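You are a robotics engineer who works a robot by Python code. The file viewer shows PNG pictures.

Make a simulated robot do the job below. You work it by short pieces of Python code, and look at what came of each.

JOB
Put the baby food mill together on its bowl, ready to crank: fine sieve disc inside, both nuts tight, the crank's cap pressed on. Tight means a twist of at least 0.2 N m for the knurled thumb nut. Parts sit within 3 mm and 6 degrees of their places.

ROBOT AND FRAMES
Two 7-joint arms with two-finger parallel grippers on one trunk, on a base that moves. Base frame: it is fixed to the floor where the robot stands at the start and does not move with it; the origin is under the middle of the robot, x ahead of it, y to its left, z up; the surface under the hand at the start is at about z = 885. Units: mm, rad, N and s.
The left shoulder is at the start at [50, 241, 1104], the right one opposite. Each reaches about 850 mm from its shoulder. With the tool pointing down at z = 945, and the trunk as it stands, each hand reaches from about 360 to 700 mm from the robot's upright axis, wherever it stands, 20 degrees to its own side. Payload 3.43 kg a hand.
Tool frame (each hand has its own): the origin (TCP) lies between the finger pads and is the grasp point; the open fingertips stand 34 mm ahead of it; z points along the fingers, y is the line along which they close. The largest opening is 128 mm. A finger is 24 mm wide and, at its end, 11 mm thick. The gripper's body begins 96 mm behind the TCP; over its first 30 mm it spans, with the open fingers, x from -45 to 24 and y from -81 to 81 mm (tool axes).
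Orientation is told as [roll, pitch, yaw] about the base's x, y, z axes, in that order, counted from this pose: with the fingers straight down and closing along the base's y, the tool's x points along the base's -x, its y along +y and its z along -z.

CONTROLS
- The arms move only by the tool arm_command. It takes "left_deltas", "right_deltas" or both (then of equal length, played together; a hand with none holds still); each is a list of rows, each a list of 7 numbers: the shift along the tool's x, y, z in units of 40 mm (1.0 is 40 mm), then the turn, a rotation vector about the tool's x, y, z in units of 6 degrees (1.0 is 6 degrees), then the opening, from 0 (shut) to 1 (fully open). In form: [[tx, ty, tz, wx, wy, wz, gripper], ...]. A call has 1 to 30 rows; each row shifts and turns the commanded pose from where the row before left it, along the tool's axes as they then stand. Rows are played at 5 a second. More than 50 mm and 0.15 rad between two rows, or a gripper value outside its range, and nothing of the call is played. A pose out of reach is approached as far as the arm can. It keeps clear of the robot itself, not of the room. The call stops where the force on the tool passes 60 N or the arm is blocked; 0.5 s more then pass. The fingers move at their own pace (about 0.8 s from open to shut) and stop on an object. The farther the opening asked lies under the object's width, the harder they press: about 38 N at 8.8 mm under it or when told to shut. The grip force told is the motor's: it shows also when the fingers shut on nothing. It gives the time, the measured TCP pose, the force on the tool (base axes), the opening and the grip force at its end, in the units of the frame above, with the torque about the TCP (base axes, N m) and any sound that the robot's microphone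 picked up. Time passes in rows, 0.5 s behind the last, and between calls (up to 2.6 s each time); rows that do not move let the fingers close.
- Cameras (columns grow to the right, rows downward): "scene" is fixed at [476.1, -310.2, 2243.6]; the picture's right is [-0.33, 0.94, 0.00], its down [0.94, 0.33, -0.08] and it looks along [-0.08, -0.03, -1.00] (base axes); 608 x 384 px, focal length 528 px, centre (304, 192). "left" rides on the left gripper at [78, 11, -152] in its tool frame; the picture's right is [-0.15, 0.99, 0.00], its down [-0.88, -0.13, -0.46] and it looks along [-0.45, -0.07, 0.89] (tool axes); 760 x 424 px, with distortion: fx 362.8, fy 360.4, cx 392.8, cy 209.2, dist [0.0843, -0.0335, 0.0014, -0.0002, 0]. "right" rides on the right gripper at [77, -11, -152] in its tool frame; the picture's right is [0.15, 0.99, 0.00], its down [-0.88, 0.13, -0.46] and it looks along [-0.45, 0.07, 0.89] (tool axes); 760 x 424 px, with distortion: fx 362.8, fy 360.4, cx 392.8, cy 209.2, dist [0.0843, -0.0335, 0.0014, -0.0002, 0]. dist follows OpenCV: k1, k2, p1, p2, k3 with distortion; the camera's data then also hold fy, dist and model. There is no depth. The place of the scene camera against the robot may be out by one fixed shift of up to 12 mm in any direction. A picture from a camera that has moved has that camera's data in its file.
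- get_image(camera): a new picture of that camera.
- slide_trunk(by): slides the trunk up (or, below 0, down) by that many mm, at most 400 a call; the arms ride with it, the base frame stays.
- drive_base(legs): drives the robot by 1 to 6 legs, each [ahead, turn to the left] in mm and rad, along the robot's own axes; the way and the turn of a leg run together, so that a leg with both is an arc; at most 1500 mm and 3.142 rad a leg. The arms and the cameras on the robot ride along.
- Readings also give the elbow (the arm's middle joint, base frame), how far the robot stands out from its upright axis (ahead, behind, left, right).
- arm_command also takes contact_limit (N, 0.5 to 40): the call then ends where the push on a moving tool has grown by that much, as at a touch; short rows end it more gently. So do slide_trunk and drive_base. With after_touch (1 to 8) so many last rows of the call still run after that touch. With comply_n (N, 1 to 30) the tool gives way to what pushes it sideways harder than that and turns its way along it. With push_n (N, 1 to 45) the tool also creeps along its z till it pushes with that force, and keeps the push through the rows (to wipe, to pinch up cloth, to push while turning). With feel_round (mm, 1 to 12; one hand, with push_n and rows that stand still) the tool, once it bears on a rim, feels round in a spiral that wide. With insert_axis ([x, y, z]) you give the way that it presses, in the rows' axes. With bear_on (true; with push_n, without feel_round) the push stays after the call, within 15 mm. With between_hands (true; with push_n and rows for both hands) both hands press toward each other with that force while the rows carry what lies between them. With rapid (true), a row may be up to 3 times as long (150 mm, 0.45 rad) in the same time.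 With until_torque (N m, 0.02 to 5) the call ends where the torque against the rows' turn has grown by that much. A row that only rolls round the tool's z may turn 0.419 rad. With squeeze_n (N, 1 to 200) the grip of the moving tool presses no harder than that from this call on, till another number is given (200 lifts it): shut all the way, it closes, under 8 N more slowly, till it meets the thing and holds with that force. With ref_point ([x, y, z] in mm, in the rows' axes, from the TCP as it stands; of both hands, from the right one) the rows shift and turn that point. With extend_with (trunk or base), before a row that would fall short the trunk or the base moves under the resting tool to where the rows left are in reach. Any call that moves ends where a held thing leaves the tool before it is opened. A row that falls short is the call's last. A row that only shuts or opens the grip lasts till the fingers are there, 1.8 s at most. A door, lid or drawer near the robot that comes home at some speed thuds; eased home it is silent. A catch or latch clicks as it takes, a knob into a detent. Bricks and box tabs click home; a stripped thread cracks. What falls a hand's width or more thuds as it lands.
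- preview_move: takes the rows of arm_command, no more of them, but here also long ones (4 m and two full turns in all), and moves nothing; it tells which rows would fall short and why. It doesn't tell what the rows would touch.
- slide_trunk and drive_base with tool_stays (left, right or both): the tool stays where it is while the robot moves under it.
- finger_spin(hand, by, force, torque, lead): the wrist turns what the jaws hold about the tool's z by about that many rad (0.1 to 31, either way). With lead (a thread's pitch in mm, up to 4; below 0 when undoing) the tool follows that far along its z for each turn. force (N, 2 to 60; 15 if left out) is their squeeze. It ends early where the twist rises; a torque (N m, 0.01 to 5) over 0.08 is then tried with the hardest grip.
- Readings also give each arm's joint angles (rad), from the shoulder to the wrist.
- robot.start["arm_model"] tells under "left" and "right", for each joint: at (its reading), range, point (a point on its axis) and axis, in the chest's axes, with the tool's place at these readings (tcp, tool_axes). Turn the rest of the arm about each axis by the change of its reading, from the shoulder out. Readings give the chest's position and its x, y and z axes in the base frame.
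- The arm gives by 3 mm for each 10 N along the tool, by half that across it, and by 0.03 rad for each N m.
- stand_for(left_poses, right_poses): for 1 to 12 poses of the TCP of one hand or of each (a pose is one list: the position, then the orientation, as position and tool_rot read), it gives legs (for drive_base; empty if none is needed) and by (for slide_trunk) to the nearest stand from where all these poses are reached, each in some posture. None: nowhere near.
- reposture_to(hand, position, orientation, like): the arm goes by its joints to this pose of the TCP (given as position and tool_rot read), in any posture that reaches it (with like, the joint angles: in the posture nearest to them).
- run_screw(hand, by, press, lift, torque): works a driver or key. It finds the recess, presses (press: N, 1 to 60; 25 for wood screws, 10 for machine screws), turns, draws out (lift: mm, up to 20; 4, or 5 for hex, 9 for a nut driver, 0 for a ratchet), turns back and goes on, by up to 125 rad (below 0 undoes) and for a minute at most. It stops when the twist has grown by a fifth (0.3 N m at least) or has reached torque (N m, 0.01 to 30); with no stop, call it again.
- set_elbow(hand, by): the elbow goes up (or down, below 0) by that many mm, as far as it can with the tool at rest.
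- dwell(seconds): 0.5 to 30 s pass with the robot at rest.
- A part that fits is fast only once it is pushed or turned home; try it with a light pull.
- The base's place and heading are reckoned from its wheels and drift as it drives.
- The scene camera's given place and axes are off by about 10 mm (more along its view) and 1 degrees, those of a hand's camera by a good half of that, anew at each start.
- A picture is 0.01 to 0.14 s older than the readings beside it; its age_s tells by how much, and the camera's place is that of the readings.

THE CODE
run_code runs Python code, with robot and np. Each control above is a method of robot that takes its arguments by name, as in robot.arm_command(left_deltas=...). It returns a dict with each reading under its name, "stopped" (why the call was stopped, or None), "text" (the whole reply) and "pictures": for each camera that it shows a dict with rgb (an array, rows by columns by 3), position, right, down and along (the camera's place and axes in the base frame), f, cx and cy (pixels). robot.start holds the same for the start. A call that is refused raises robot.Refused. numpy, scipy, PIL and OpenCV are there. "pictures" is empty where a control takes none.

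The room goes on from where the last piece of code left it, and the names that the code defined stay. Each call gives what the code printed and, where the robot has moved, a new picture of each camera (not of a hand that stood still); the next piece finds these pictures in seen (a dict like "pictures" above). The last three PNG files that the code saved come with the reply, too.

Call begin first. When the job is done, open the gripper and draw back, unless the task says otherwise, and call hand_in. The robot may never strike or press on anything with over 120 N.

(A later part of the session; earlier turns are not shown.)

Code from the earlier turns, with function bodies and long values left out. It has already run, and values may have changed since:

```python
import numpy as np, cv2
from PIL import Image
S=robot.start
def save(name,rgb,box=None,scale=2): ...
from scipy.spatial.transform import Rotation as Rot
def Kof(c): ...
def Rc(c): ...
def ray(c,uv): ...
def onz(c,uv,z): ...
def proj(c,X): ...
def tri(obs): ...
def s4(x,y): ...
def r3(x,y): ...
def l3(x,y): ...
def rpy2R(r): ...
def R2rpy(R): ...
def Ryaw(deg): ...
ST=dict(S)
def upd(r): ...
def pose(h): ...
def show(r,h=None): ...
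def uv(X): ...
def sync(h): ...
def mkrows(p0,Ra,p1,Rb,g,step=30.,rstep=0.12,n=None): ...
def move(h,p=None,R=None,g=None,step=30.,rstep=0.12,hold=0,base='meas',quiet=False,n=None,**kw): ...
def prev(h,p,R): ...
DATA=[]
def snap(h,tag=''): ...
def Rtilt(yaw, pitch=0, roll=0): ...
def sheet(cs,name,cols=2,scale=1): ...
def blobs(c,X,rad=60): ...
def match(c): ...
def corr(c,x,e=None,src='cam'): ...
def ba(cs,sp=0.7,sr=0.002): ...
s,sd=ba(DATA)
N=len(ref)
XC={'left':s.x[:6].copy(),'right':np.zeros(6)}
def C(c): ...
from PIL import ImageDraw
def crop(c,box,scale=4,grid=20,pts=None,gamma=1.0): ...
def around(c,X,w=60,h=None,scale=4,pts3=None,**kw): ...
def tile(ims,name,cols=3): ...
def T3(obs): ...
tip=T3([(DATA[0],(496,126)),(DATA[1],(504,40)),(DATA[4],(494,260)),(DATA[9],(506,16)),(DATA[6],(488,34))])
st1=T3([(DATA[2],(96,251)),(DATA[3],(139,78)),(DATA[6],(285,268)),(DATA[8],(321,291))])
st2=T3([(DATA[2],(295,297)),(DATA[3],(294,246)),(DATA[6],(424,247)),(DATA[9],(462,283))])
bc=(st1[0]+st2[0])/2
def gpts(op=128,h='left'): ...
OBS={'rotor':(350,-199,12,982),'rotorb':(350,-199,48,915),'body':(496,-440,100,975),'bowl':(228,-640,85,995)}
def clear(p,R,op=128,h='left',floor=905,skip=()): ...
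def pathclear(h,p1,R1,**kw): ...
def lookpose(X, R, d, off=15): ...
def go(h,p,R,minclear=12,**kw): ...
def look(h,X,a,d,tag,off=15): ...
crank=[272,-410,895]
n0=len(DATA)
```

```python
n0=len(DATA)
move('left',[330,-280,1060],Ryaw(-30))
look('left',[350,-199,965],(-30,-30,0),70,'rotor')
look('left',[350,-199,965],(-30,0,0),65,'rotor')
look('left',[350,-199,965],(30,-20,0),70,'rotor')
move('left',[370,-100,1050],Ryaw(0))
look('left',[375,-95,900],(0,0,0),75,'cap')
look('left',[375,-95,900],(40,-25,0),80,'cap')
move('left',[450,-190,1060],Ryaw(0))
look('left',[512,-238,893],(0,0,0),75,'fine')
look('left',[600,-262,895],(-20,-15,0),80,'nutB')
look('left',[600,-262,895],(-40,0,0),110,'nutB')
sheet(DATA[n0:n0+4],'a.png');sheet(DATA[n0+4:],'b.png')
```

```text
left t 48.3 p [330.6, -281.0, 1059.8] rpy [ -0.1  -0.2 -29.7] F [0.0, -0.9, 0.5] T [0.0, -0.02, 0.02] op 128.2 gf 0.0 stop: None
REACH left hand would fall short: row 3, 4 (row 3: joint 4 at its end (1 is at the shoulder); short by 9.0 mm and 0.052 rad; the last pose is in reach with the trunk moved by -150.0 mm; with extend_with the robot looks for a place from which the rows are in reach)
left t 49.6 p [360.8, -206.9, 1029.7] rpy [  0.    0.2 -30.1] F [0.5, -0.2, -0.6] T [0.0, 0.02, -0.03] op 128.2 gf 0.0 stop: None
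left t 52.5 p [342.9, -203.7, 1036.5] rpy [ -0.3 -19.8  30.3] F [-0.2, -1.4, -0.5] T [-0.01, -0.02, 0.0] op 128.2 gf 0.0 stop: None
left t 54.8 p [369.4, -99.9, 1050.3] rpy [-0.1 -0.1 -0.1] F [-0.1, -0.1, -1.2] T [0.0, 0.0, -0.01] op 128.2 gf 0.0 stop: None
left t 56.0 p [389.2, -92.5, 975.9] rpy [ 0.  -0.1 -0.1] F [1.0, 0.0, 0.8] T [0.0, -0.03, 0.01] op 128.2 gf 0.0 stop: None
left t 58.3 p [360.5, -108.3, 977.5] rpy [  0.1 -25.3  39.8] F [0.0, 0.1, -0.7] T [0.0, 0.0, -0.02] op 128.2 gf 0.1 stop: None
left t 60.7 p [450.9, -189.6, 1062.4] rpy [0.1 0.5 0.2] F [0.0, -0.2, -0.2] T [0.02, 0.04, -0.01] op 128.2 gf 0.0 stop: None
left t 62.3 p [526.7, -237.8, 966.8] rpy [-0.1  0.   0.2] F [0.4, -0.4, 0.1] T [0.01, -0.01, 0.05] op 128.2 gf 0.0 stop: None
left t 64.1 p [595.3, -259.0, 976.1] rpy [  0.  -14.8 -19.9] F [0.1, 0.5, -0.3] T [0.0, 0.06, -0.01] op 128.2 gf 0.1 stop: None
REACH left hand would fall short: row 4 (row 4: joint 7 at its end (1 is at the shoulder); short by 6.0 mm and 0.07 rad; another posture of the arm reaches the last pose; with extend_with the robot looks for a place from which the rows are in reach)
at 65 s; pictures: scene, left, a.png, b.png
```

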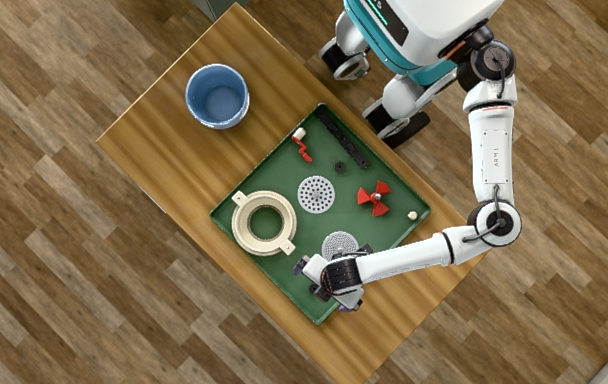

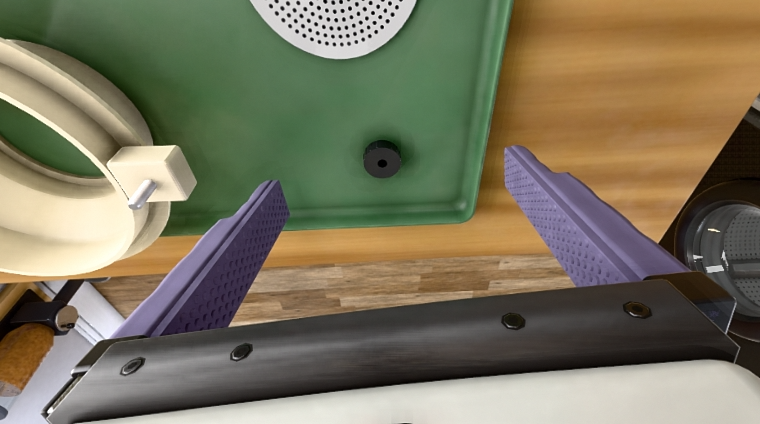

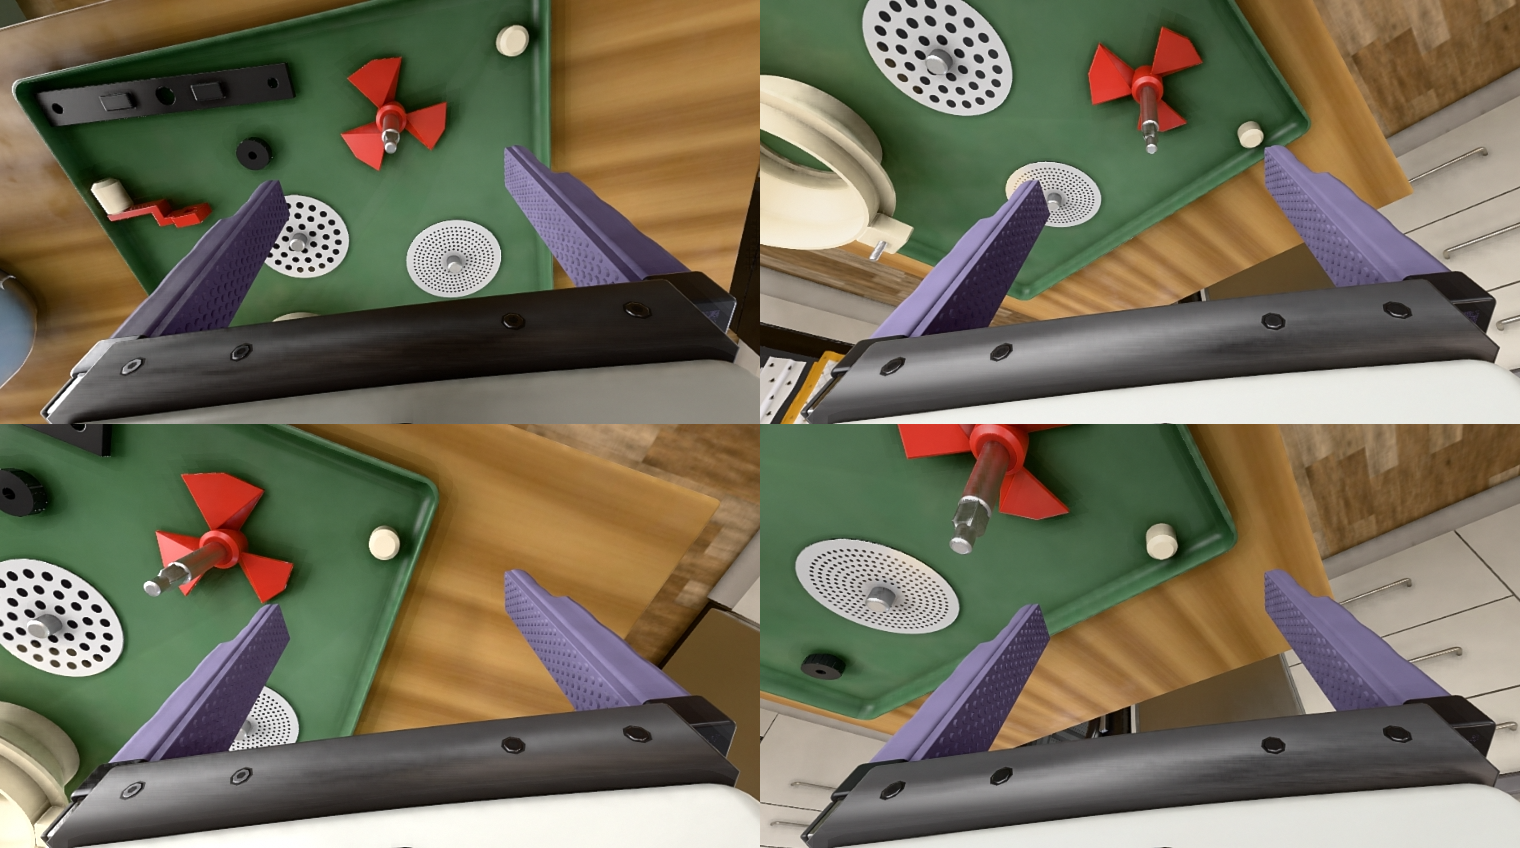

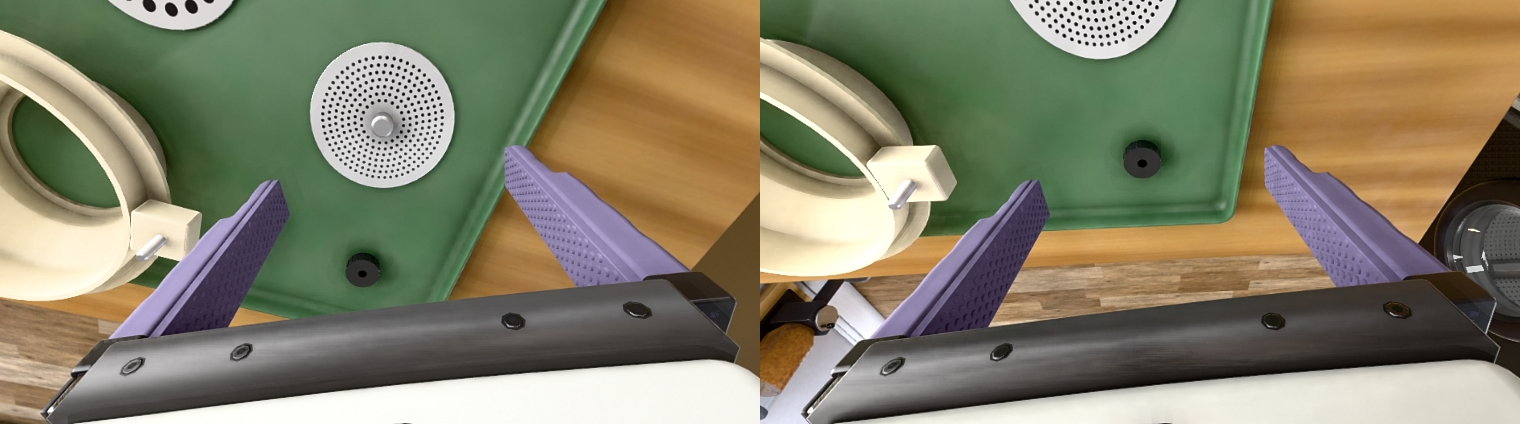

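```python
n0=len(DATA)
move('left',[560,-280,1060],Ryaw(-10))
bodyc=[496,-440,930]
look('left',bodyc,(-10,0,0),130,'body',off=30)
look('left',bodyc,(-30,-25,0),125,'body',off=20)
look('left',bodyc,(30,0,0),130,'body',off=30)
look('left',bodyc,(60,-15,0),130,'body',off=30)
move('left',[380,-420,1120],Ryaw(-40))
bowlc=[228,-640,960]
look('left',bowlc,(-60,-10,0),130,'bowl',off=20)
look('left',bowlc,(-60,-35,0),130,'bowl',off=20)
look('left',bowlc,(-20,0,-20),130,'bowl',off=20)
sheet(DATA[n0:n0+4],'a.png');sheet(DATA[n0+4:],'b.png')
```

```text
left t 66.0 p [560.3, -281.9, 1058.8] rpy [  0.1  -0.4 -10.4] F [0.5, 0.4, 0.0] T [-0.02, 0.0, 0.0] op 128.2 gf 0.0 stop: None
left t 68.0 p [525.2, -445.4, 1061.3] rpy [ -0.1   0.1 -10. ] F [-0.4, 1.1, 0.7] T [0.03, -0.01, -0.05] op 128.2 gf 0.0 stop: None
left t 70.0 p [466.2, -422.7, 1052.0] rpy [ -0.1 -24.9 -30.1] F [0.2, -0.2, -0.5] T [0.03, 0.0, -0.05] op 128.2 gf 0.1 stop: None
left t 72.9 p [519.7, -422.5, 1060.0] rpy [-0.3  0.1 30.1] F [0.5, 0.1, -0.3] T [0.0, 0.0, 0.01] op 128.2 gf 0.0 stop: None
left t 75.0 p [495.6, -443.5, 1062.8] rpy [  0.  -15.1  60.4] F [-0.2, -0.6, 0.0] T [0.03, 0.01, 0.04] op 128.2 gf 0.1 stop: None
left t 78.8 p [379.2, -421.9, 1119.5] rpy [  0.2   0.1 -40. ] F [-0.3, 0.2, 0.2] T [0.01, 0.03, -0.02] op 128.2 gf 0.1 stop: None
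left t 81.3 p [227.3, -637.5, 1093.5] rpy [ -0.1  -9.9 -59.9] F [0.5, 0.4, -1.3] T [0.02, 0.01, 0.01] op 128.2 gf 0.1 stop: None
left t 83.2 p [198.7, -589.6, 1077.4] rpy [  0.3 -35.2 -60.3] F [0.2, -0.2, -0.1] T [0.0, 0.01, -0.01] op 128.2 gf 0.0 stop: None
left t 85.9 p [260.8, -605.0, 1082.3] rpy [-20.2   0.5 -20.3] F [0.1, 0.5, -0.6] T [-0.05, -0.01, -0.01] op 128.2 gf 0.1 stop: None
at 86 s; pictures: scene, left, a.png, b.png
```

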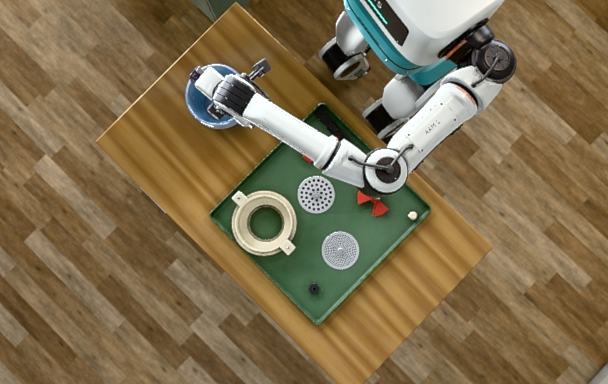

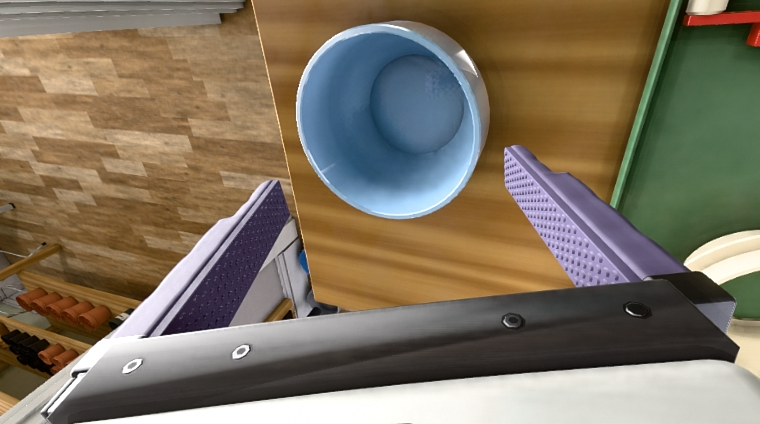

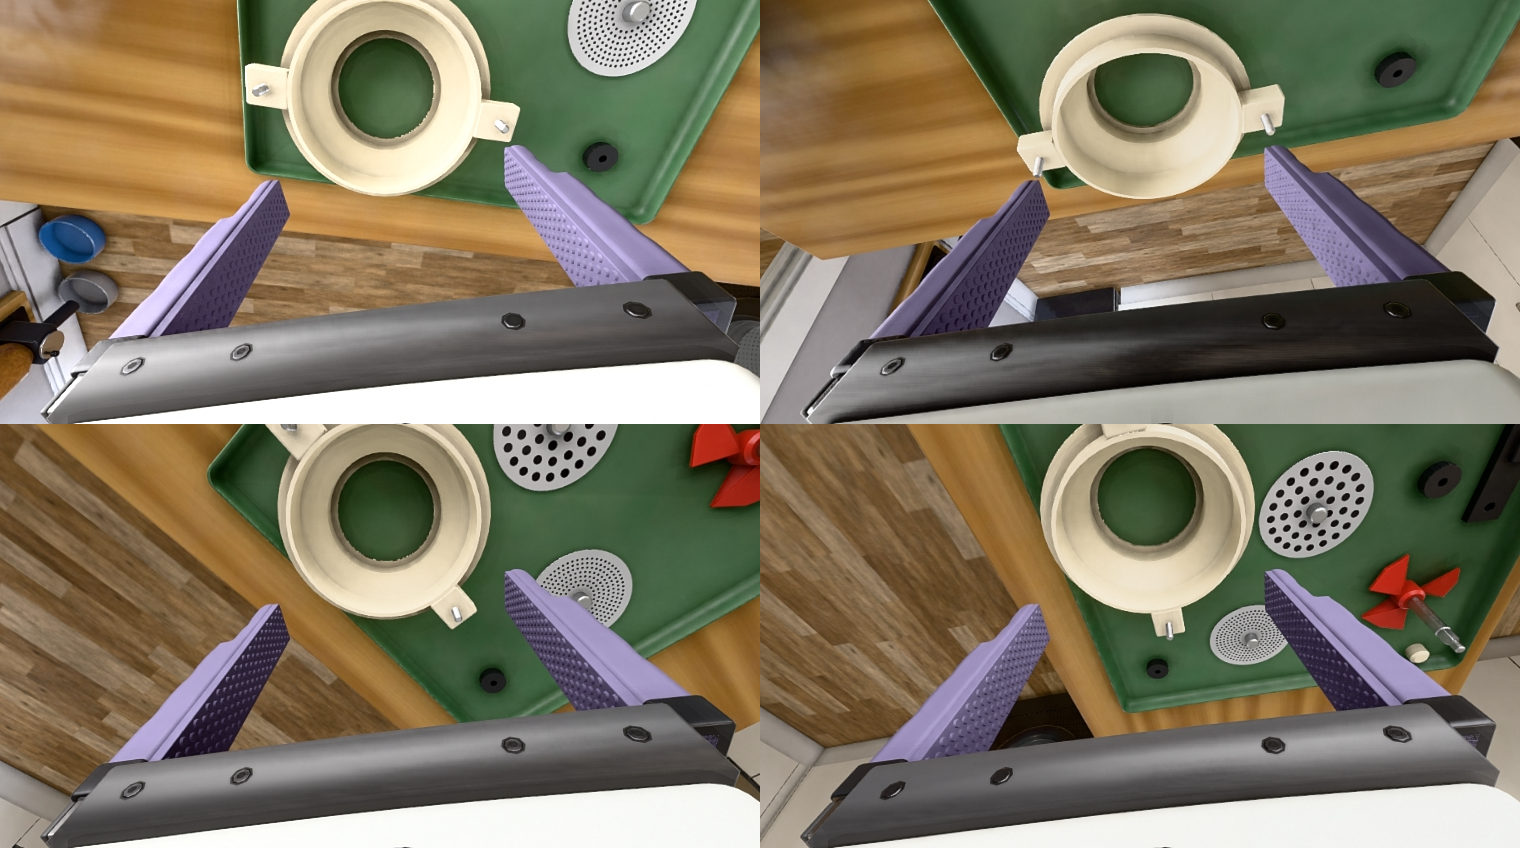

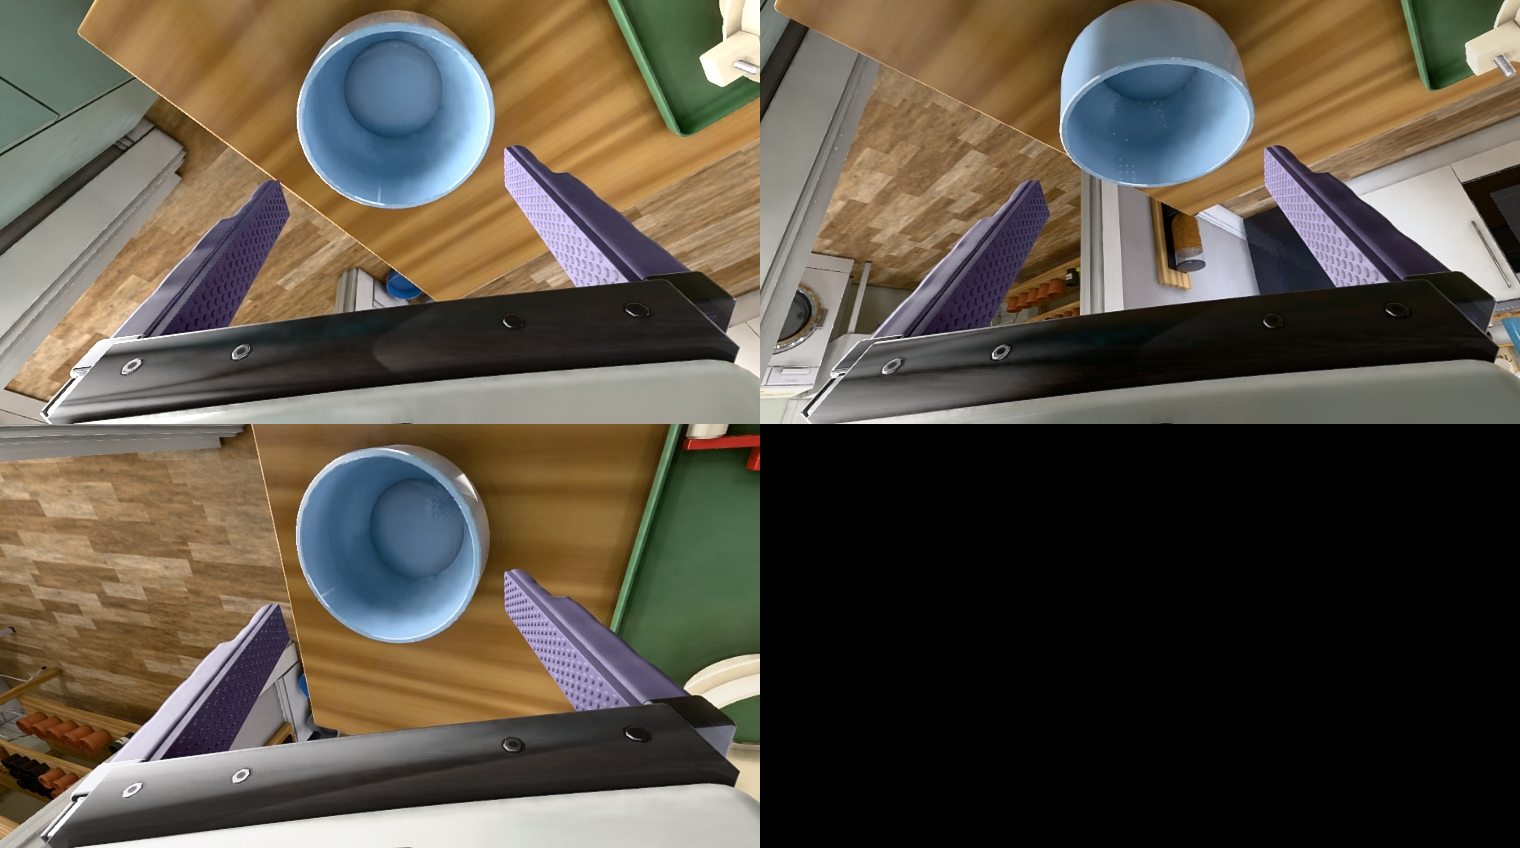

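```python
move('left',[330,-450,1150],Ryaw(-20))
move('left',[430,-60,1150],Ryaw(0))
n0=len(DATA)
r=go('right',[100,-620,1200],Ryaw(-10))
coarse=[388,-342,892]
for a,d,off in [((10,-20,0),170,10),((-30,-10,15),170,10),((50,-15,-15),170,10),((10,-35,0),130,10),((10,-10,0),110,30),((90,0,-25),160,10),((-60,0,25),160,10),((10,-25,-15),200,0)]:
    look('right',coarse,a,d,'rcal',off)
sheet(DATA[n0:n0+4],'a.png')
if len(DATA)>n0+4: sheet(DATA[n0+4:],'b.png')
```

```text
left t 88.3 p [330.4, -450.5, 1149.8] rpy [ -0.3   0.  -19.8] F [-0.5, -0.4, 0.6] T [0.04, 0.0, -0.01] op 128.2 gf 0.0 stop: None
left t 91.6 p [420.9, -86.5, 1149.5] rpy [ 0.   0.  -1.4] F [-0.8, 0.2, -0.5] T [-0.01, 0.02, 0.03] op 128.2 gf 0.0 stop: None
right t 93.8 p [101.0, -619.9, 1200.1] rpy [  0.   -0.1 -10. ] F [-0.2, -0.1, 0.4] T [0.01, 0.04, 0.0] op 128.0 gf 0.0 stop: None
REACH right hand would fall short: row 2, 3, 4, 5, 6, 7, 8, 9, 10 (row 2: joint 2 at its end (1 is at the shoulder); short by 36.0 mm and 0.052 rad; another posture of the arm reaches the last pose; with extend_with the robot looks for a place from which the rows are in reach)
REACH right hand would fall short: row 2, 3, 4, 5, 6, 7, 8, 9, 10 (row 2: joint 2 at its end (1 is at the shoulder); short by 35.0 mm and 0.035 rad; another posture of the arm reaches the last pose; with extend_with the robot looks for a place from which the rows are in reach)
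REACH right hand would fall short: row 2, 3, 4, 5, 6, 7, 8, 9, 10 (row 2: joint 2 at its end (1 is at the shoulder); short by 40.0 mm and 0.105 rad; another posture of the arm reaches the last pose; with extend_with the robot looks for a place from which the rows are in reach)
REACH right hand would fall short: row 2, 3, 4, 5, 6, 7, 8, 9, 10 (row 2: joint 2 at its end (1 is at the shoulder); short by 15.0 mm and 0.017 rad; another posture of the arm reaches the last pose; with extend_with the robot looks for a place from which the rows are in reach)
NOT CLEAR (np.float64(-5.028943573067409), 'body')
REACH right hand would fall short: row 2, 3, 4, 5, 6, 7, 8, 9, 10, 11, 12, 13 (row 2: joint 2 at its end (1 is at the shoulder); short by 25.0 mm and 0.105 rad; another posture of the arm reaches the last pose; with extend_with the robot looks for a place from which the rows are in reach)
REACH right hand would fall short: row 2, 3, 4, 5, 6, 7, 8, 9, 10 (row 2: joint 2 at its end (1 is at the shoulder); short by 23.0 mm and 0.052 rad; another posture of the arm reaches the last pose; with extend_with the robot looks for a place from which the rows are in reach)
REACH right hand would fall short: row 2, 3, 4, 5, 6, 7, 8, 9, 10 (row 2: joint 2 at its end (1 is at the shoulder); short by 38.0 mm and 0.052 rad; no clear posture reaches the last pose from here; it does with the tool turned by [0.227, 0.035, 0.105] rad about the base axes; with extend_with the robot looks for a place from which the rows are in reach)
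Traceback (most recent call last):
  File "code16", line 9, in <module>
    sheet(DATA[n0:n0+4],'a.png')
    ~~~~~^^^^^^^^^^^^^^^^^^^^^^^
  File "code8", line 16, in sheet
    save(name,np.vstack([np.hstack(ims[i:i+cols]) for i in range(0,len(ims),cols)]),None,scale)
              ~~~~~~~~~^^^^^^^^^^^^^^^^^^^^^^^^^^^^^^^^^^^^^^^^^^^^^^^^^^^^^^^^^^^^
ValueError: need at least one array to concatenate
at 94 s; pictures: scene, right, left
```

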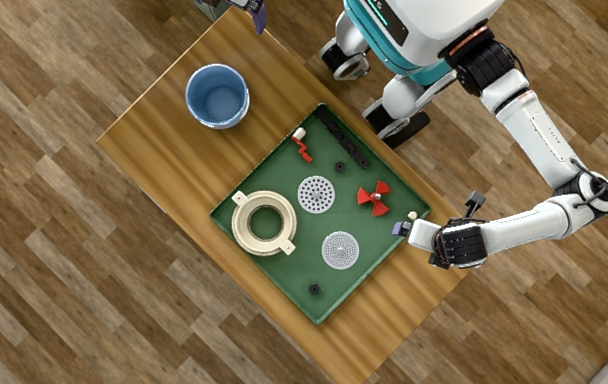

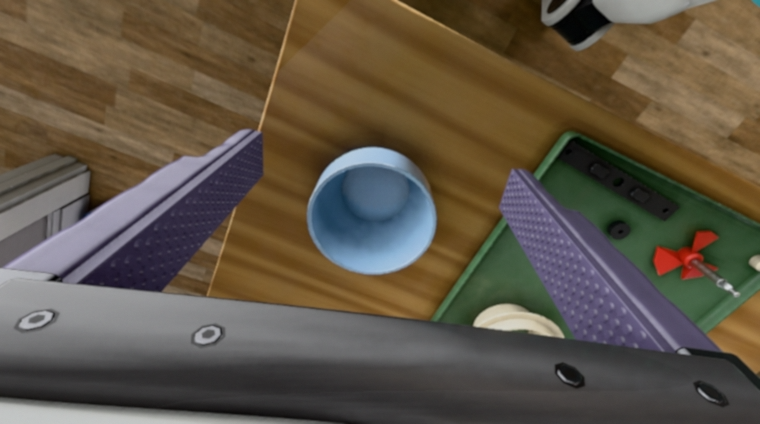

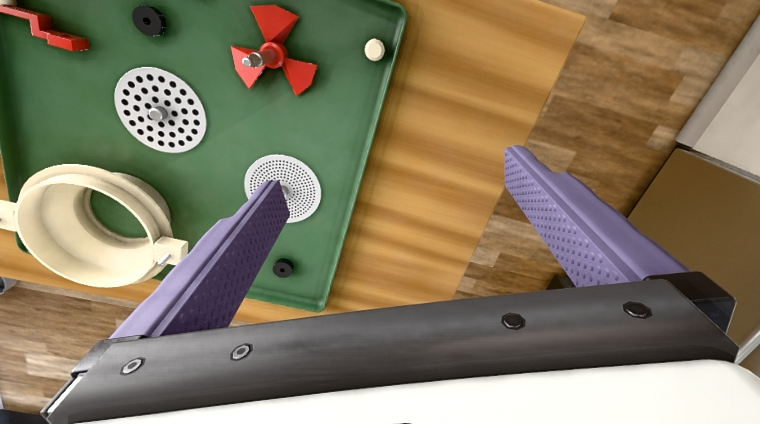

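```python
AM=S['arm_model']
def fk(h,q):
    m=AM[h]; R=np.eye(3); t=np.zeros(3); pts=[]; axs=[]
    for i in range(7):
        a=np.array(m['axis'][i]);a=a/np.linalg.norm(a);p=np.array(m['point'][i])
        pts.append(R@p+t); axs.append(R@a)
        Ri=Rot.from_rotvec(a*(q[i]-m['at'][i])).as_matrix()
        t=t+R@(p-Ri@p); R=R@Ri
    return R@np.array(m['tcp'])+t, R@np.array(m['tool_axes']).T, np.array(pts), np.array(axs)
def chest(): return np.array(ST['chest position']), np.array(ST['chest axes']).T
def fkw(h,q):
    c,A=chest(); p,R,pts,ax=fk(h,q); return c+A@p, A@R, pts@A.T+c
for h in ['left','right']:
    p,R,pts=fkw(h,ST[h+'_joint angles']); print(h,ST[h+'_joint angles'],p,pose(h)[0],np.degrees(R2rpy(R)),pts[3],ST[h+'_elbow'])
def ik(h,p,R,q0,dz=0,iters=60):
    c,A=chest(); c=c+[0,0,dz]; pt=A.T@(np.array(p)-c); Rt=A.T@R
    lo,hi=np.array(AM[h]['range']).T; q=np.clip(np.array(q0,float),lo,hi)
    for it in range(iters):
        pp,RR,pts,ax=fk(h,q)
        e=np.r_[(pt-pp)/300,Rot.from_matrix(Rt@RR.T).as_rotvec()]
        if np.linalg.norm(e)<1e-3: return q
        J=np.r_[np.cross(ax,pp-pts).T/300,ax.T]
        dq=J.T@np.linalg.solve(J@J.T+0.003*np.eye(6),e)
        dq*=min(1,0.4/np.abs(dq).max())
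        q=np.clip(q+dq,lo,hi)
    return None
def margin(h,q):
    lo,hi=np.array(AM[h]['range']).T; return np.minimum(q-lo,hi-q)
rng=np.random.default_rng(0)
def iks(h,p,R,n=60,dz=0,top=6):
    lo,hi=np.array(AM[h]['range']).T; out=[]
    for k in range(n):
        q=ik(h,p,R,lo+(hi-lo)*rng.uniform(0.1,0.9,7),dz)
        if q is not None: out.append((margin(h,q).min(),q,fk(h,q)[2][3]))
    out.sort(key=lambda t:-t[0]); sel=[]
    for o in out:
        if all(np.abs(o[1]-s_[1]).max()>0.5 for s_ in sel): sel.append(o)
    return sel[:top]
print(ST['chest position'])
for h,p,R in [('right',[228,-640,1100],Ryaw(-36)),('right',[300,-420,1060],Rtilt(10,-20)),('left',[228,-640,1100],Ryaw(-36)),('left',[400,-300,950],Ryaw(-30))]:
    print(h,p)
    for m_,q,e in iks(h,p,R): print('  %.2f'%m_,q,e)
```

```text
left [2.953, 1.412, -2.443, 1.822, -1.269, 2.012, -2.142] [ 422.08  -87.51 1149.11] [ 421.3  -86.4 1149.5] [ 0.06 -0.04 -1.53] [ 266.45  132.31 1251.69] [265.2, 134.3, 1253.5]
right [-0.67, 2.534, 1.196, 1.73, -0.841, 1.655, -2.59] [ 101.12 -620.34 1199.79] [ 101.  -619.9 1200.1] [ -0.06  -0.07 -10.1 ] [-181.56 -715.47 1397.11] [-182.6, -717.4, 1398.4]
[-119.3, -260.5, 1193.9]
right [228, -640, 1100]
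  0.39 [ 2.25  0.27 -2.18  1.37  2.3  -1.39  0.82] [ 292.45 -307.59  182.44]
  0.36 [ 1.97  0.37 -1.73  1.37 -1.2   1.64 -2.17] [ 323.09 -336.39  113.28]
  0.33 [ 1.93  0.38 -1.66  1.37  1.89 -1.68  0.99] [ 326.78 -337.73  102.7 ]
  0.01 [ 2.45  0.07 -2.55  1.37 -0.44  1.22 -2.55] [ 261.55 -253.41  227.09]
  0.00 [ 1.6   0.32 -1.14  1.37 -1.64  2.01 -2.11] [ 349.18 -323.05   16.38]
  0.00 [ 1.6   0.33 -1.14  1.37  1.5  -2.01  1.03] [ 349.16 -323.1    16.41]
right [300, -420, 1060]
  0.45 [ 1.82  0.05 -1.56  1.6   1.58 -1.33  0.77] [ 350.9  -236.88   76.9 ]
  0.45 [ 1.75  0.05 -1.48  1.6  -1.63  1.41 -2.38] [ 355.45 -235.73   56.1 ]
  0.28 [ 2.38 -0.12 -2.15  1.6  -0.84  0.77 -2.62] [ 269.28 -188.66  213.61]
  0.11 [ 1.28 -0.12 -0.99  1.6   1.   -1.89  0.61] [ 346.37 -187.8   -76.08]
  0.02 [ 1.2  -0.18 -0.89  1.6  -2.27  1.98 -2.61] [ 335.48 -169.37  -99.07]
left [228, -640, 1100]
  0.14 [ 1.87 -0.27 -1.56  0.72  1.81 -1.74  1.02] [330.87 140.44  86.55]
  0.13 [ 1.82 -0.27 -1.44  0.72 -1.46  1.79 -2.12] [333.93 139.06  74.04]
  0.11 [ 2.02 -0.29 -1.92  0.72 -0.93  1.6  -2.19] [315.65 134.32 120.58]
  0.07 [ 1.68 -0.31 -1.09  0.72  1.29 -1.94  1.01] [336.86 128.77  40.04]
left [400, -300, 950]
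  0.56 [ 1.76  0.99 -1.83  1.88  1.64 -1.44  0.98] [232.83 490.56  29.18]
  0.53 [ 1.69  1.   -1.74  1.88 -1.53  1.48 -2.16] [232.45 491.89  18.06]
  0.20 [ 1.13  0.94 -1.03  1.88  1.38 -1.81  0.95] [231.5  482.06 -74.22]
  0.17 [-0.86  2.4   0.58  1.88  1.98 -1.02  0.87] [239.48 442.5  141.59]
  0.14 [-0.84  2.43  0.54  1.88 -1.13  0.99 -2.29] [240.12 436.84 148.5 ]
  0.12 [ 1.02  0.9  -0.88  1.88 -1.83  1.89 -2.21] [231.78 473.64 -96.9 ]
at 94 s; pictures: none, as the robot has not moved
```

```python
def repost(h,p,R,like,do=True):
    q=ik(h,p,R,like); q0=np.array(ST[h+'_joint angles'])
    zs=[fkw(h,q0+(q-q0)*t) for t in np.linspace(0,1,11)]
    print('target q',q,'min tcp z',min(z[0][2] for z in zs),'min elbow z',min(z[2][3][2] for z in zs))
    if not do:
        for z in zs: print(z[0],z[2][3],z[1][:,2])
        return
    r=upd(robot.reposture_to(hand=h,position=[float(x) for x in p],orientation=[float(x) for x in R2rpy(R)],like=[float(x) for x in q])); sync(h); show(r,h); print(r[h+'_joint angles'])
    return r
repost('right',[150,-600,1200],Ryaw(-20),[1.97,0.37,-1.73,1.37,-1.2,1.64,-2.17],do=False)
```

```text
target q [ 2.16  0.49 -1.59  1.57 -1.04  1.82 -2.28] min tcp z 1155.8770205511046 min elbow z 1162.915709063163
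[ 101.12 -620.34 1199.79] [-181.56 -715.47 1397.11] [ 0. -0. -1.]
[  45.07 -713.26 1239.81] [-272.5  -713.38 1397.45] [ 0.11 -0.04 -0.99]
[ -21.5  -776.12 1252.53] [-348.25 -711.21 1364.51] [ 0.24 -0.01 -0.97]
[ -68.89 -810.91 1234.18] [-395.62 -715.36 1308.15] [ 0.38  0.08 -0.92]
[ -77.52 -821.56 1199.19] [-407.01 -728.9  1244.25] [ 0.49  0.21 -0.85]
[ -46.33 -809.91 1168.49] [-382.47 -750.4  1190.75] [ 0.53  0.37 -0.76]
[   9.21 -776.67 1155.88] [-329.64 -774.07 1162.92] [ 0.49  0.5  -0.71]
[  67.48 -725.91 1161.26] [-261.76 -791.31 1169.28] [ 0.37  0.57 -0.73]
[ 112.27 -668.66 1174.56] [-194.16 -793.08 1209.61] [ 0.22  0.52 -0.83]
[ 138.64 -621.58 1186.78] [-140.44 -772.47 1275.29] [ 0.09  0.32 -0.94]
[ 150. -600. 1200.] [-109.43 -726.5  1351.9 ] [-0. -0. -1.]
at 94 s; pictures: none, as the robot has not moved
```

```python
repost('right',[150,-600,1200],Ryaw(-20),[1.97,0.37,-1.73,1.37,-1.2,1.64,-2.17])
n0=len(DATA)
for a,d,off in [((10,-20,0),170,10),((-30,-10,15),170,10),((50,-15,-15),170,10),((10,-35,0),130,10),((10,-15,0),150,30),((90,0,-25),160,10),((-50,0,25),160,10),((10,-25,-15),200,0)]:
    look('right',coarse,a,d,'rcal',off)
if len(DATA)>n0: sheet(DATA[n0:n0+4],'a.png')
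if len(DATA)>n0+4: sheet(DATA[n0+4:],'b.png')
```

```text
target q [ 2.16  0.49 -1.59  1.57 -1.04  1.82 -2.28] min tcp z 1155.8770205511046 min elbow z 1162.915709063163
Traceback (most recent call last):
  File "code19", line 2, in <module>
    repost('right',[150,-600,1200],Ryaw(-20),[1.97,0.37,-1.73,1.37,-1.2,1.64,-2.17])
    ~~~~~~^^^^^^^^^^^^^^^^^^^^^^^^^^^^^^^^^^^^^^^^^^^^^^^^^^^^^^^^^^^^^^^^^^^^^^^^^^
  File "code18", line 9, in repost
    r=upd(robot.reposture_to(hand=h,position=[float(x) for x in p],orientation=[float(x) for x in R2rpy(R)],like=[float(x) for x in q])); sync(h); show(r,h); print(r[h+'_joint angles'])
          ~~~~~~~~~~~~~~~~~~^^^^^^^^^^^^^^^^^^^^^^^^^^^^^^^^^^^^^^^^^^^^^^^^^^^^^^^^^^^^^^^^^^^^^^^^^^^^^^^^^^^^^^^^^^^^^^^^^^^^^^^^^^^
Refused: it found no way there; nothing moved
at 94 s; pictures: scene
```

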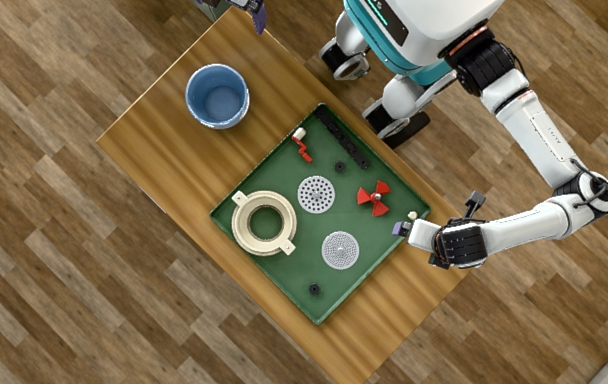

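```python
q0=np.array(ST['right_joint angles']); q1=ik('right',[150,-600,1200],Ryaw(-20),[1.97,0.37,-1.73,1.37,-1.2,1.64,-2.17])
for t in (0.45,1.0):
    q=q0+(q1-q0)*t; p,R,_=fkw('right',q)
    repost('right',p,R,q)
```

```text
target q [ 0.61  1.61 -0.06  1.66 -0.93  1.73 -2.45] min tcp z 1182.1404390963799 min elbow z 1215.1294252453006
right t 96.4 p [-65.7, -818.3, 1181.7] rpy [ 36.5  -1.1 -59.6] F [0.4, -0.6, -0.5] T [0.02, 0.02, -0.01] op 128.0 gf 0.1 stop: None
[0.452, 1.782, -0.059, 1.649, -0.784, 1.604, -2.56]
target q [ 2.16  0.49 -1.59  1.57 -1.04  1.82 -2.28] min tcp z 1142.7848515088672 min elbow z 1161.3884890598385
right t 100.1 p [151.6, -599.0, 1197.7] rpy [  0.2   0.1 -19.8] F [0.2, 0.7, -0.3] T [-0.02, -0.04, 0.0] op 128.0 gf 0.1 stop: None
[2.22, 0.485, -1.672, 1.574, -0.99, 1.77, -2.311]
at 100 s; pictures: scene, right
```

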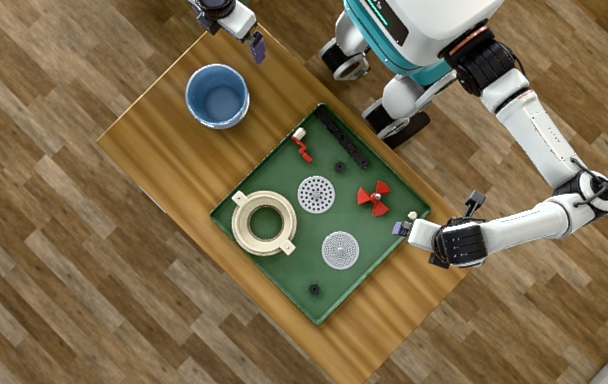

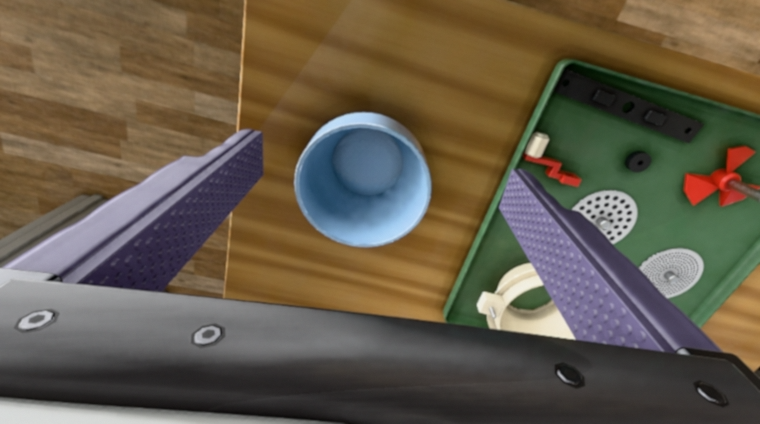

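```python
n0=len(DATA)
snap('right','rcal')
for a,d,off in [((10,-20,0),170,10),((-30,-10,15),170,10),((50,-15,-15),170,10),((10,-35,0),130,10),((10,-15,0),150,30),((80,-5,-25),160,10),((-50,0,25),160,10),((10,-25,-15),200,0)]:
    look('right',coarse,a,d,'rcal',off)
if len(DATA)>n0: sheet(DATA[n0:n0+4],'a.png')
if len(DATA)>n0+4: sheet(DATA[n0+4:],'b.png')
```

```text
right t 102.9 p [337.9, -351.9, 1054.2] rpy [ -0.4 -19.7   9.7] F [-0.7, 0.8, -0.5] T [0.0, -0.03, -0.01] op 128.0 gf 0.0 stop: None
right t 105.1 p [350.1, -370.2, 1056.3] rpy [ 14.9  -9.9 -30. ] F [0.8, -0.3, -0.3] T [0.01, -0.01, -0.02] op 128.0 gf 0.1 stop: None
right t 108.5 p [334.3, -338.9, 1052.9] rpy [-15.2 -15.   50.2] F [-0.5, 0.1, 0.2] T [0.0, 0.04, 0.0] op 128.0 gf 0.0 stop: None
right t 110.7 p [321.9, -354.1, 1003.3] rpy [  0.3 -35.5   9.9] F [0.6, -0.1, -0.2] T [0.02, 0.01, 0.01] op 128.0 gf 0.2 stop: None
REACH right hand would fall short: row 3 (row 3: the arm would meet the robot's body; short by 18.0 mm and 0.087 rad; no clear posture reaches the last pose from here; it does with the tool turned by [0.209, -0.157, 0.052] rad about the base axes; with extend_with the robot looks for a place from which the rows are in reach)
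REACH right hand would fall short: row 7, 8, 9 (row 7: joint 7 at its end (1 is at the shoulder); short by 2.0 mm and 0.052 rad; another posture of the arm reaches the last pose; with extend_with the robot looks for a place from which the rows are in reach)
right t 113.7 p [343.0, -394.4, 1039.3] rpy [ 24.9   0.2 -50.6] F [0.4, 0.2, -0.3] T [0.0, 0.0, 0.0] op 128.0 gf 0.1 stop: None
REACH right hand would fall short: row 8, 9 (row 8: the arm would meet the robot's body; short by 12.0 mm and 0.14 rad; no clear posture reaches the last pose from here; it does with the tool turned by [0.227, 0.035, 0.105] rad about the base axes; with extend_with the robot looks for a place from which the rows are in reach)
at 114 s; pictures: scene, right, a.png, b.png
```

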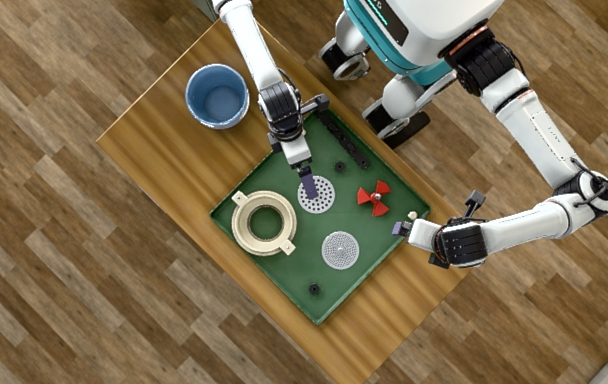

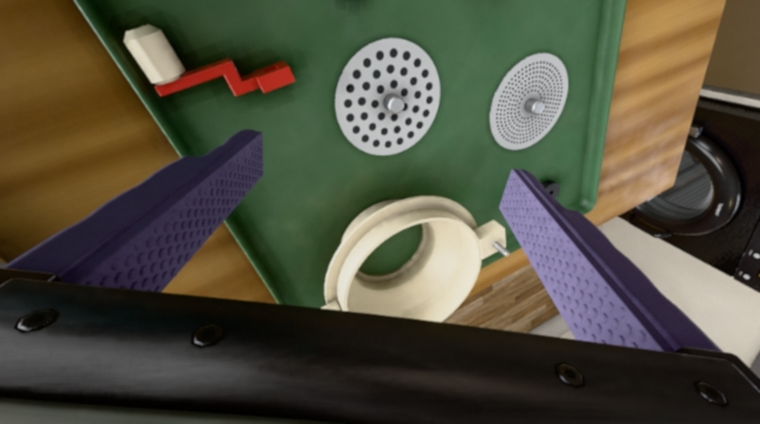

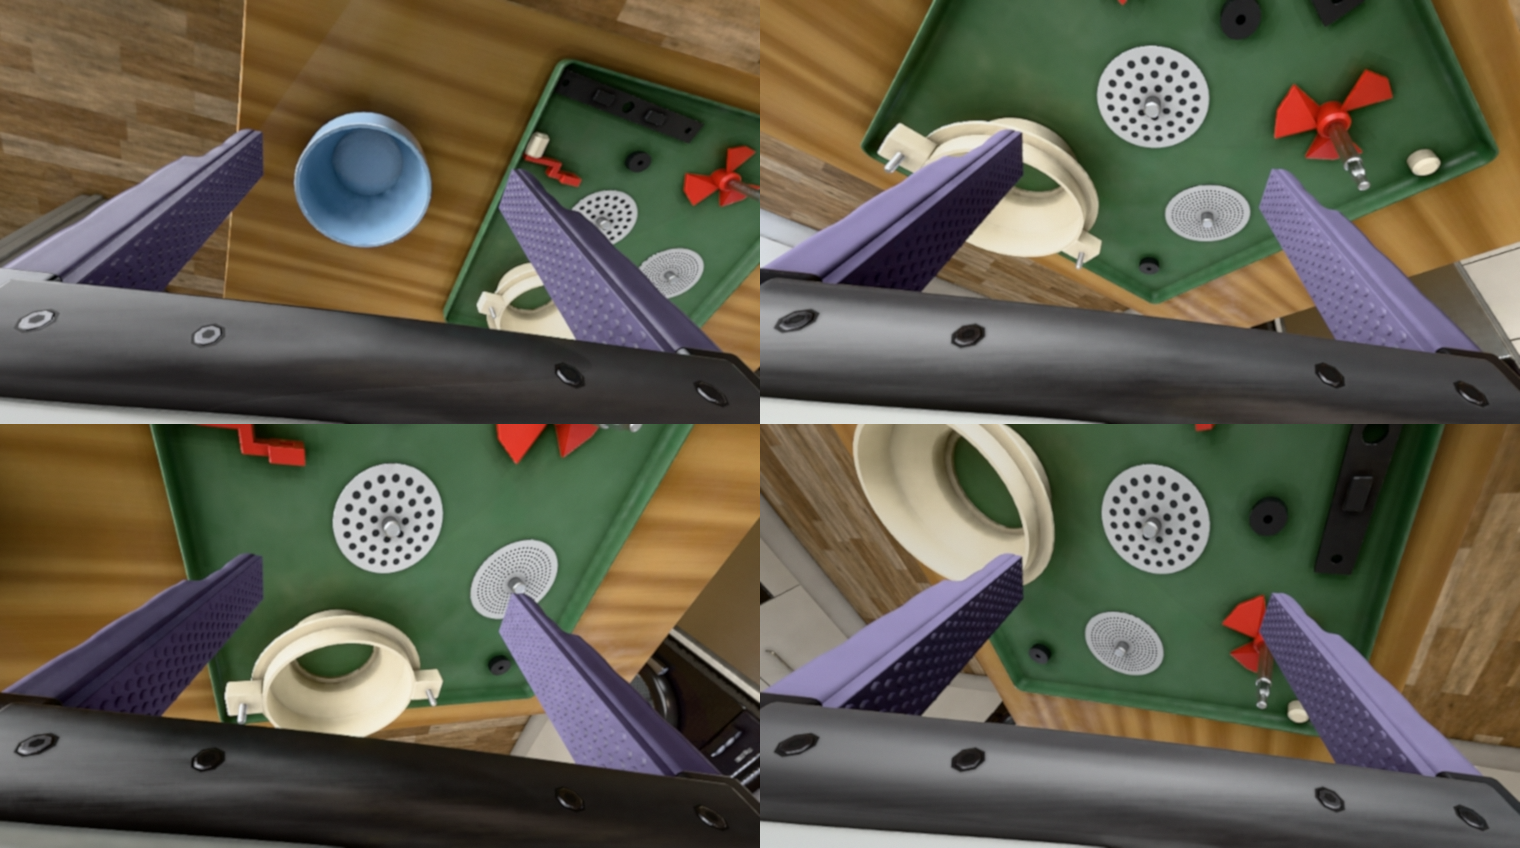

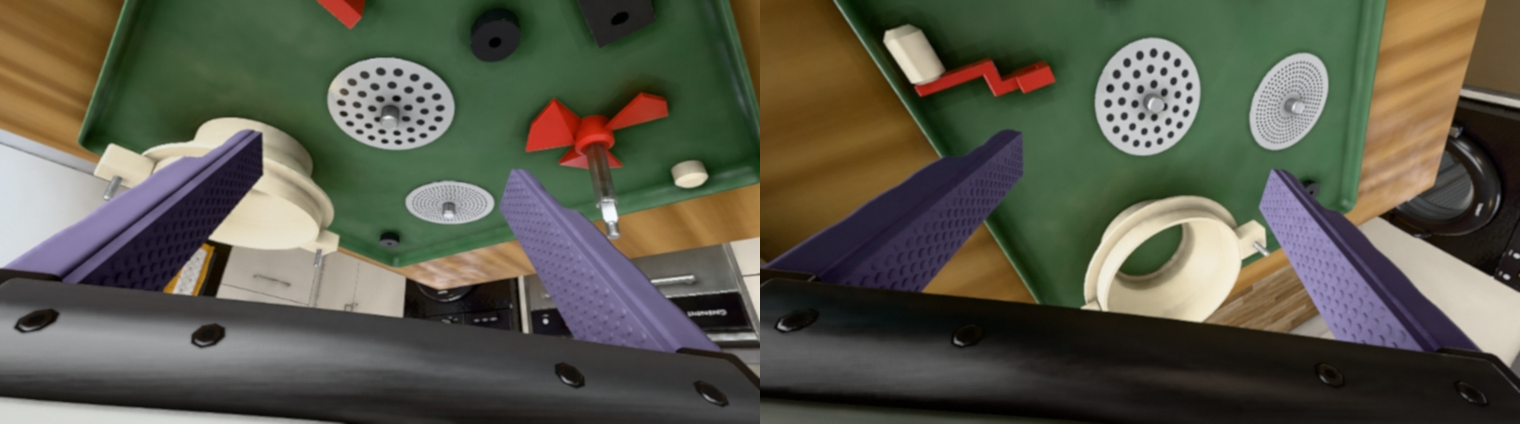

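```python
move('right',[200,-520,1160],Ryaw(-30))
move('right',[20,-700,1180],Ryaw(-30))
def darkblobs(c,center,rad,amin,amax):
    # dark spots inside a bright disc
    cc=C(c); g=cv2.cvtColor(np.asarray(c['rgb']),cv2.COLOR_RGB2GRAY).astype(np.float32)
    u=proj(cc,center)
    if not((np.array(center)-cc['position'])@cc['along']>0 and -50<u[0]<810 and -50<u[1]<400): return np.zeros((0,2))
    k=cv2.getStructuringElement(cv2.MORPH_ELLIPSE,(15,15) if amax>60 else (7,7))
    bg=cv2.morphologyEx(g,cv2.MORPH_CLOSE,k); d=np.clip(1-g/np.maximum(bg,1),0,1)*(bg>120)
    n,lab,st,ce=cv2.connectedComponentsWithStats((d>0.33).astype(np.uint8),connectivity=4)
    out=[]
    rgb=np.asarray(c['rgb']).astype(int)
    for j in range(1,n):
        if not amin<=st[j,4]<=amax: continue
        x,y,w,h=st[j,:4]
        if x<3 or y<3 or x+w>757 or y+h>420: continue
        if np.linalg.norm(onz(cc,ce[j],center[2])[:2]-center[:2])>rad: continue
        sl=(slice(y-2,y+h+2),slice(x-2,x+w+2))
        m=cv2.dilate((lab[sl]==j).astype(np.uint8),np.ones((3,3)))>0
        pix=rgb[sl][~m]
        if len(pix) and np.abs(np.median(pix[:,2]-pix[:,1]))>18: continue
        ww=np.clip(d[sl]-0.08,0,None)*m; ys,xs=np.mgrid[sl]
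        out.append([(ww*xs).sum()/ww.sum(),(ww*ys).sum()/ww.sum()])
    return np.array(out).reshape(-1,2)
zc=891.7
cpts=np.c_[s.x[7:7+2*N].reshape(-1,2),np.full(N,zc)]
cc0=np.array([388,-341.8,zc]); cpts=cpts[np.linalg.norm(cpts-cc0,axis=1)>20]
cf=[c for c in DATA if c['tag']=='fine'][0]
fc0=onz(C(cf),(382,115),zc); print(fc0)
fb=darkblobs(cf,fc0,42,2,40); fpts=onz(C(cf),fb,zc); print(len(fpts)); 
rr=np.linalg.norm(fpts-fc0,axis=1); print(np.sort(rr)[::8])
# right initial guess
for c in DATA:
    if c['hand']=='right':
        b=darkblobs(c,cc0,55,6,200)
        if len(b): print(len(b),onz(C(c),b,zc).mean(0))
```

```text
right t 116.3 p [200.8, -520.0, 1158.8] rpy [  0.1  -0.2 -29.7] F [0.3, -0.6, -1.3] T [0.02, 0.02, 0.0] op 128.0 gf 0.0 stop: None
right t 118.6 p [19.0, -698.9, 1181.3] rpy [  0.    0.  -30.1] F [0.6, 0.3, -0.6] T [0.01, 0.01, -0.02] op 128.0 gf 0.1 stop: None
[ 498.51 -239.8   891.7 ]
260
[ 9.46 13.56 14.95 16.85 17.84 18.76 20.31 21.83 22.18 22.87 24.25 25.56
 26.08 26.51 27.28 28.37 29.56 30.16 30.53 30.87 31.91 32.87 33.81 34.31
 34.64 34.89 35.63 36.53 37.36 38.17 38.77 39.59 41.31]
25 [ 369.84 -334.24  891.7 ]
40 [ 378.17 -347.58  891.7 ]
41 [ 377.72 -343.47  891.7 ]
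40 [ 384.76 -351.07  891.7 ]
38 [ 376.99 -348.3   891.7 ]
41 [ 378.42 -339.2   891.7 ]
at 119 s; pictures: scene, right
```

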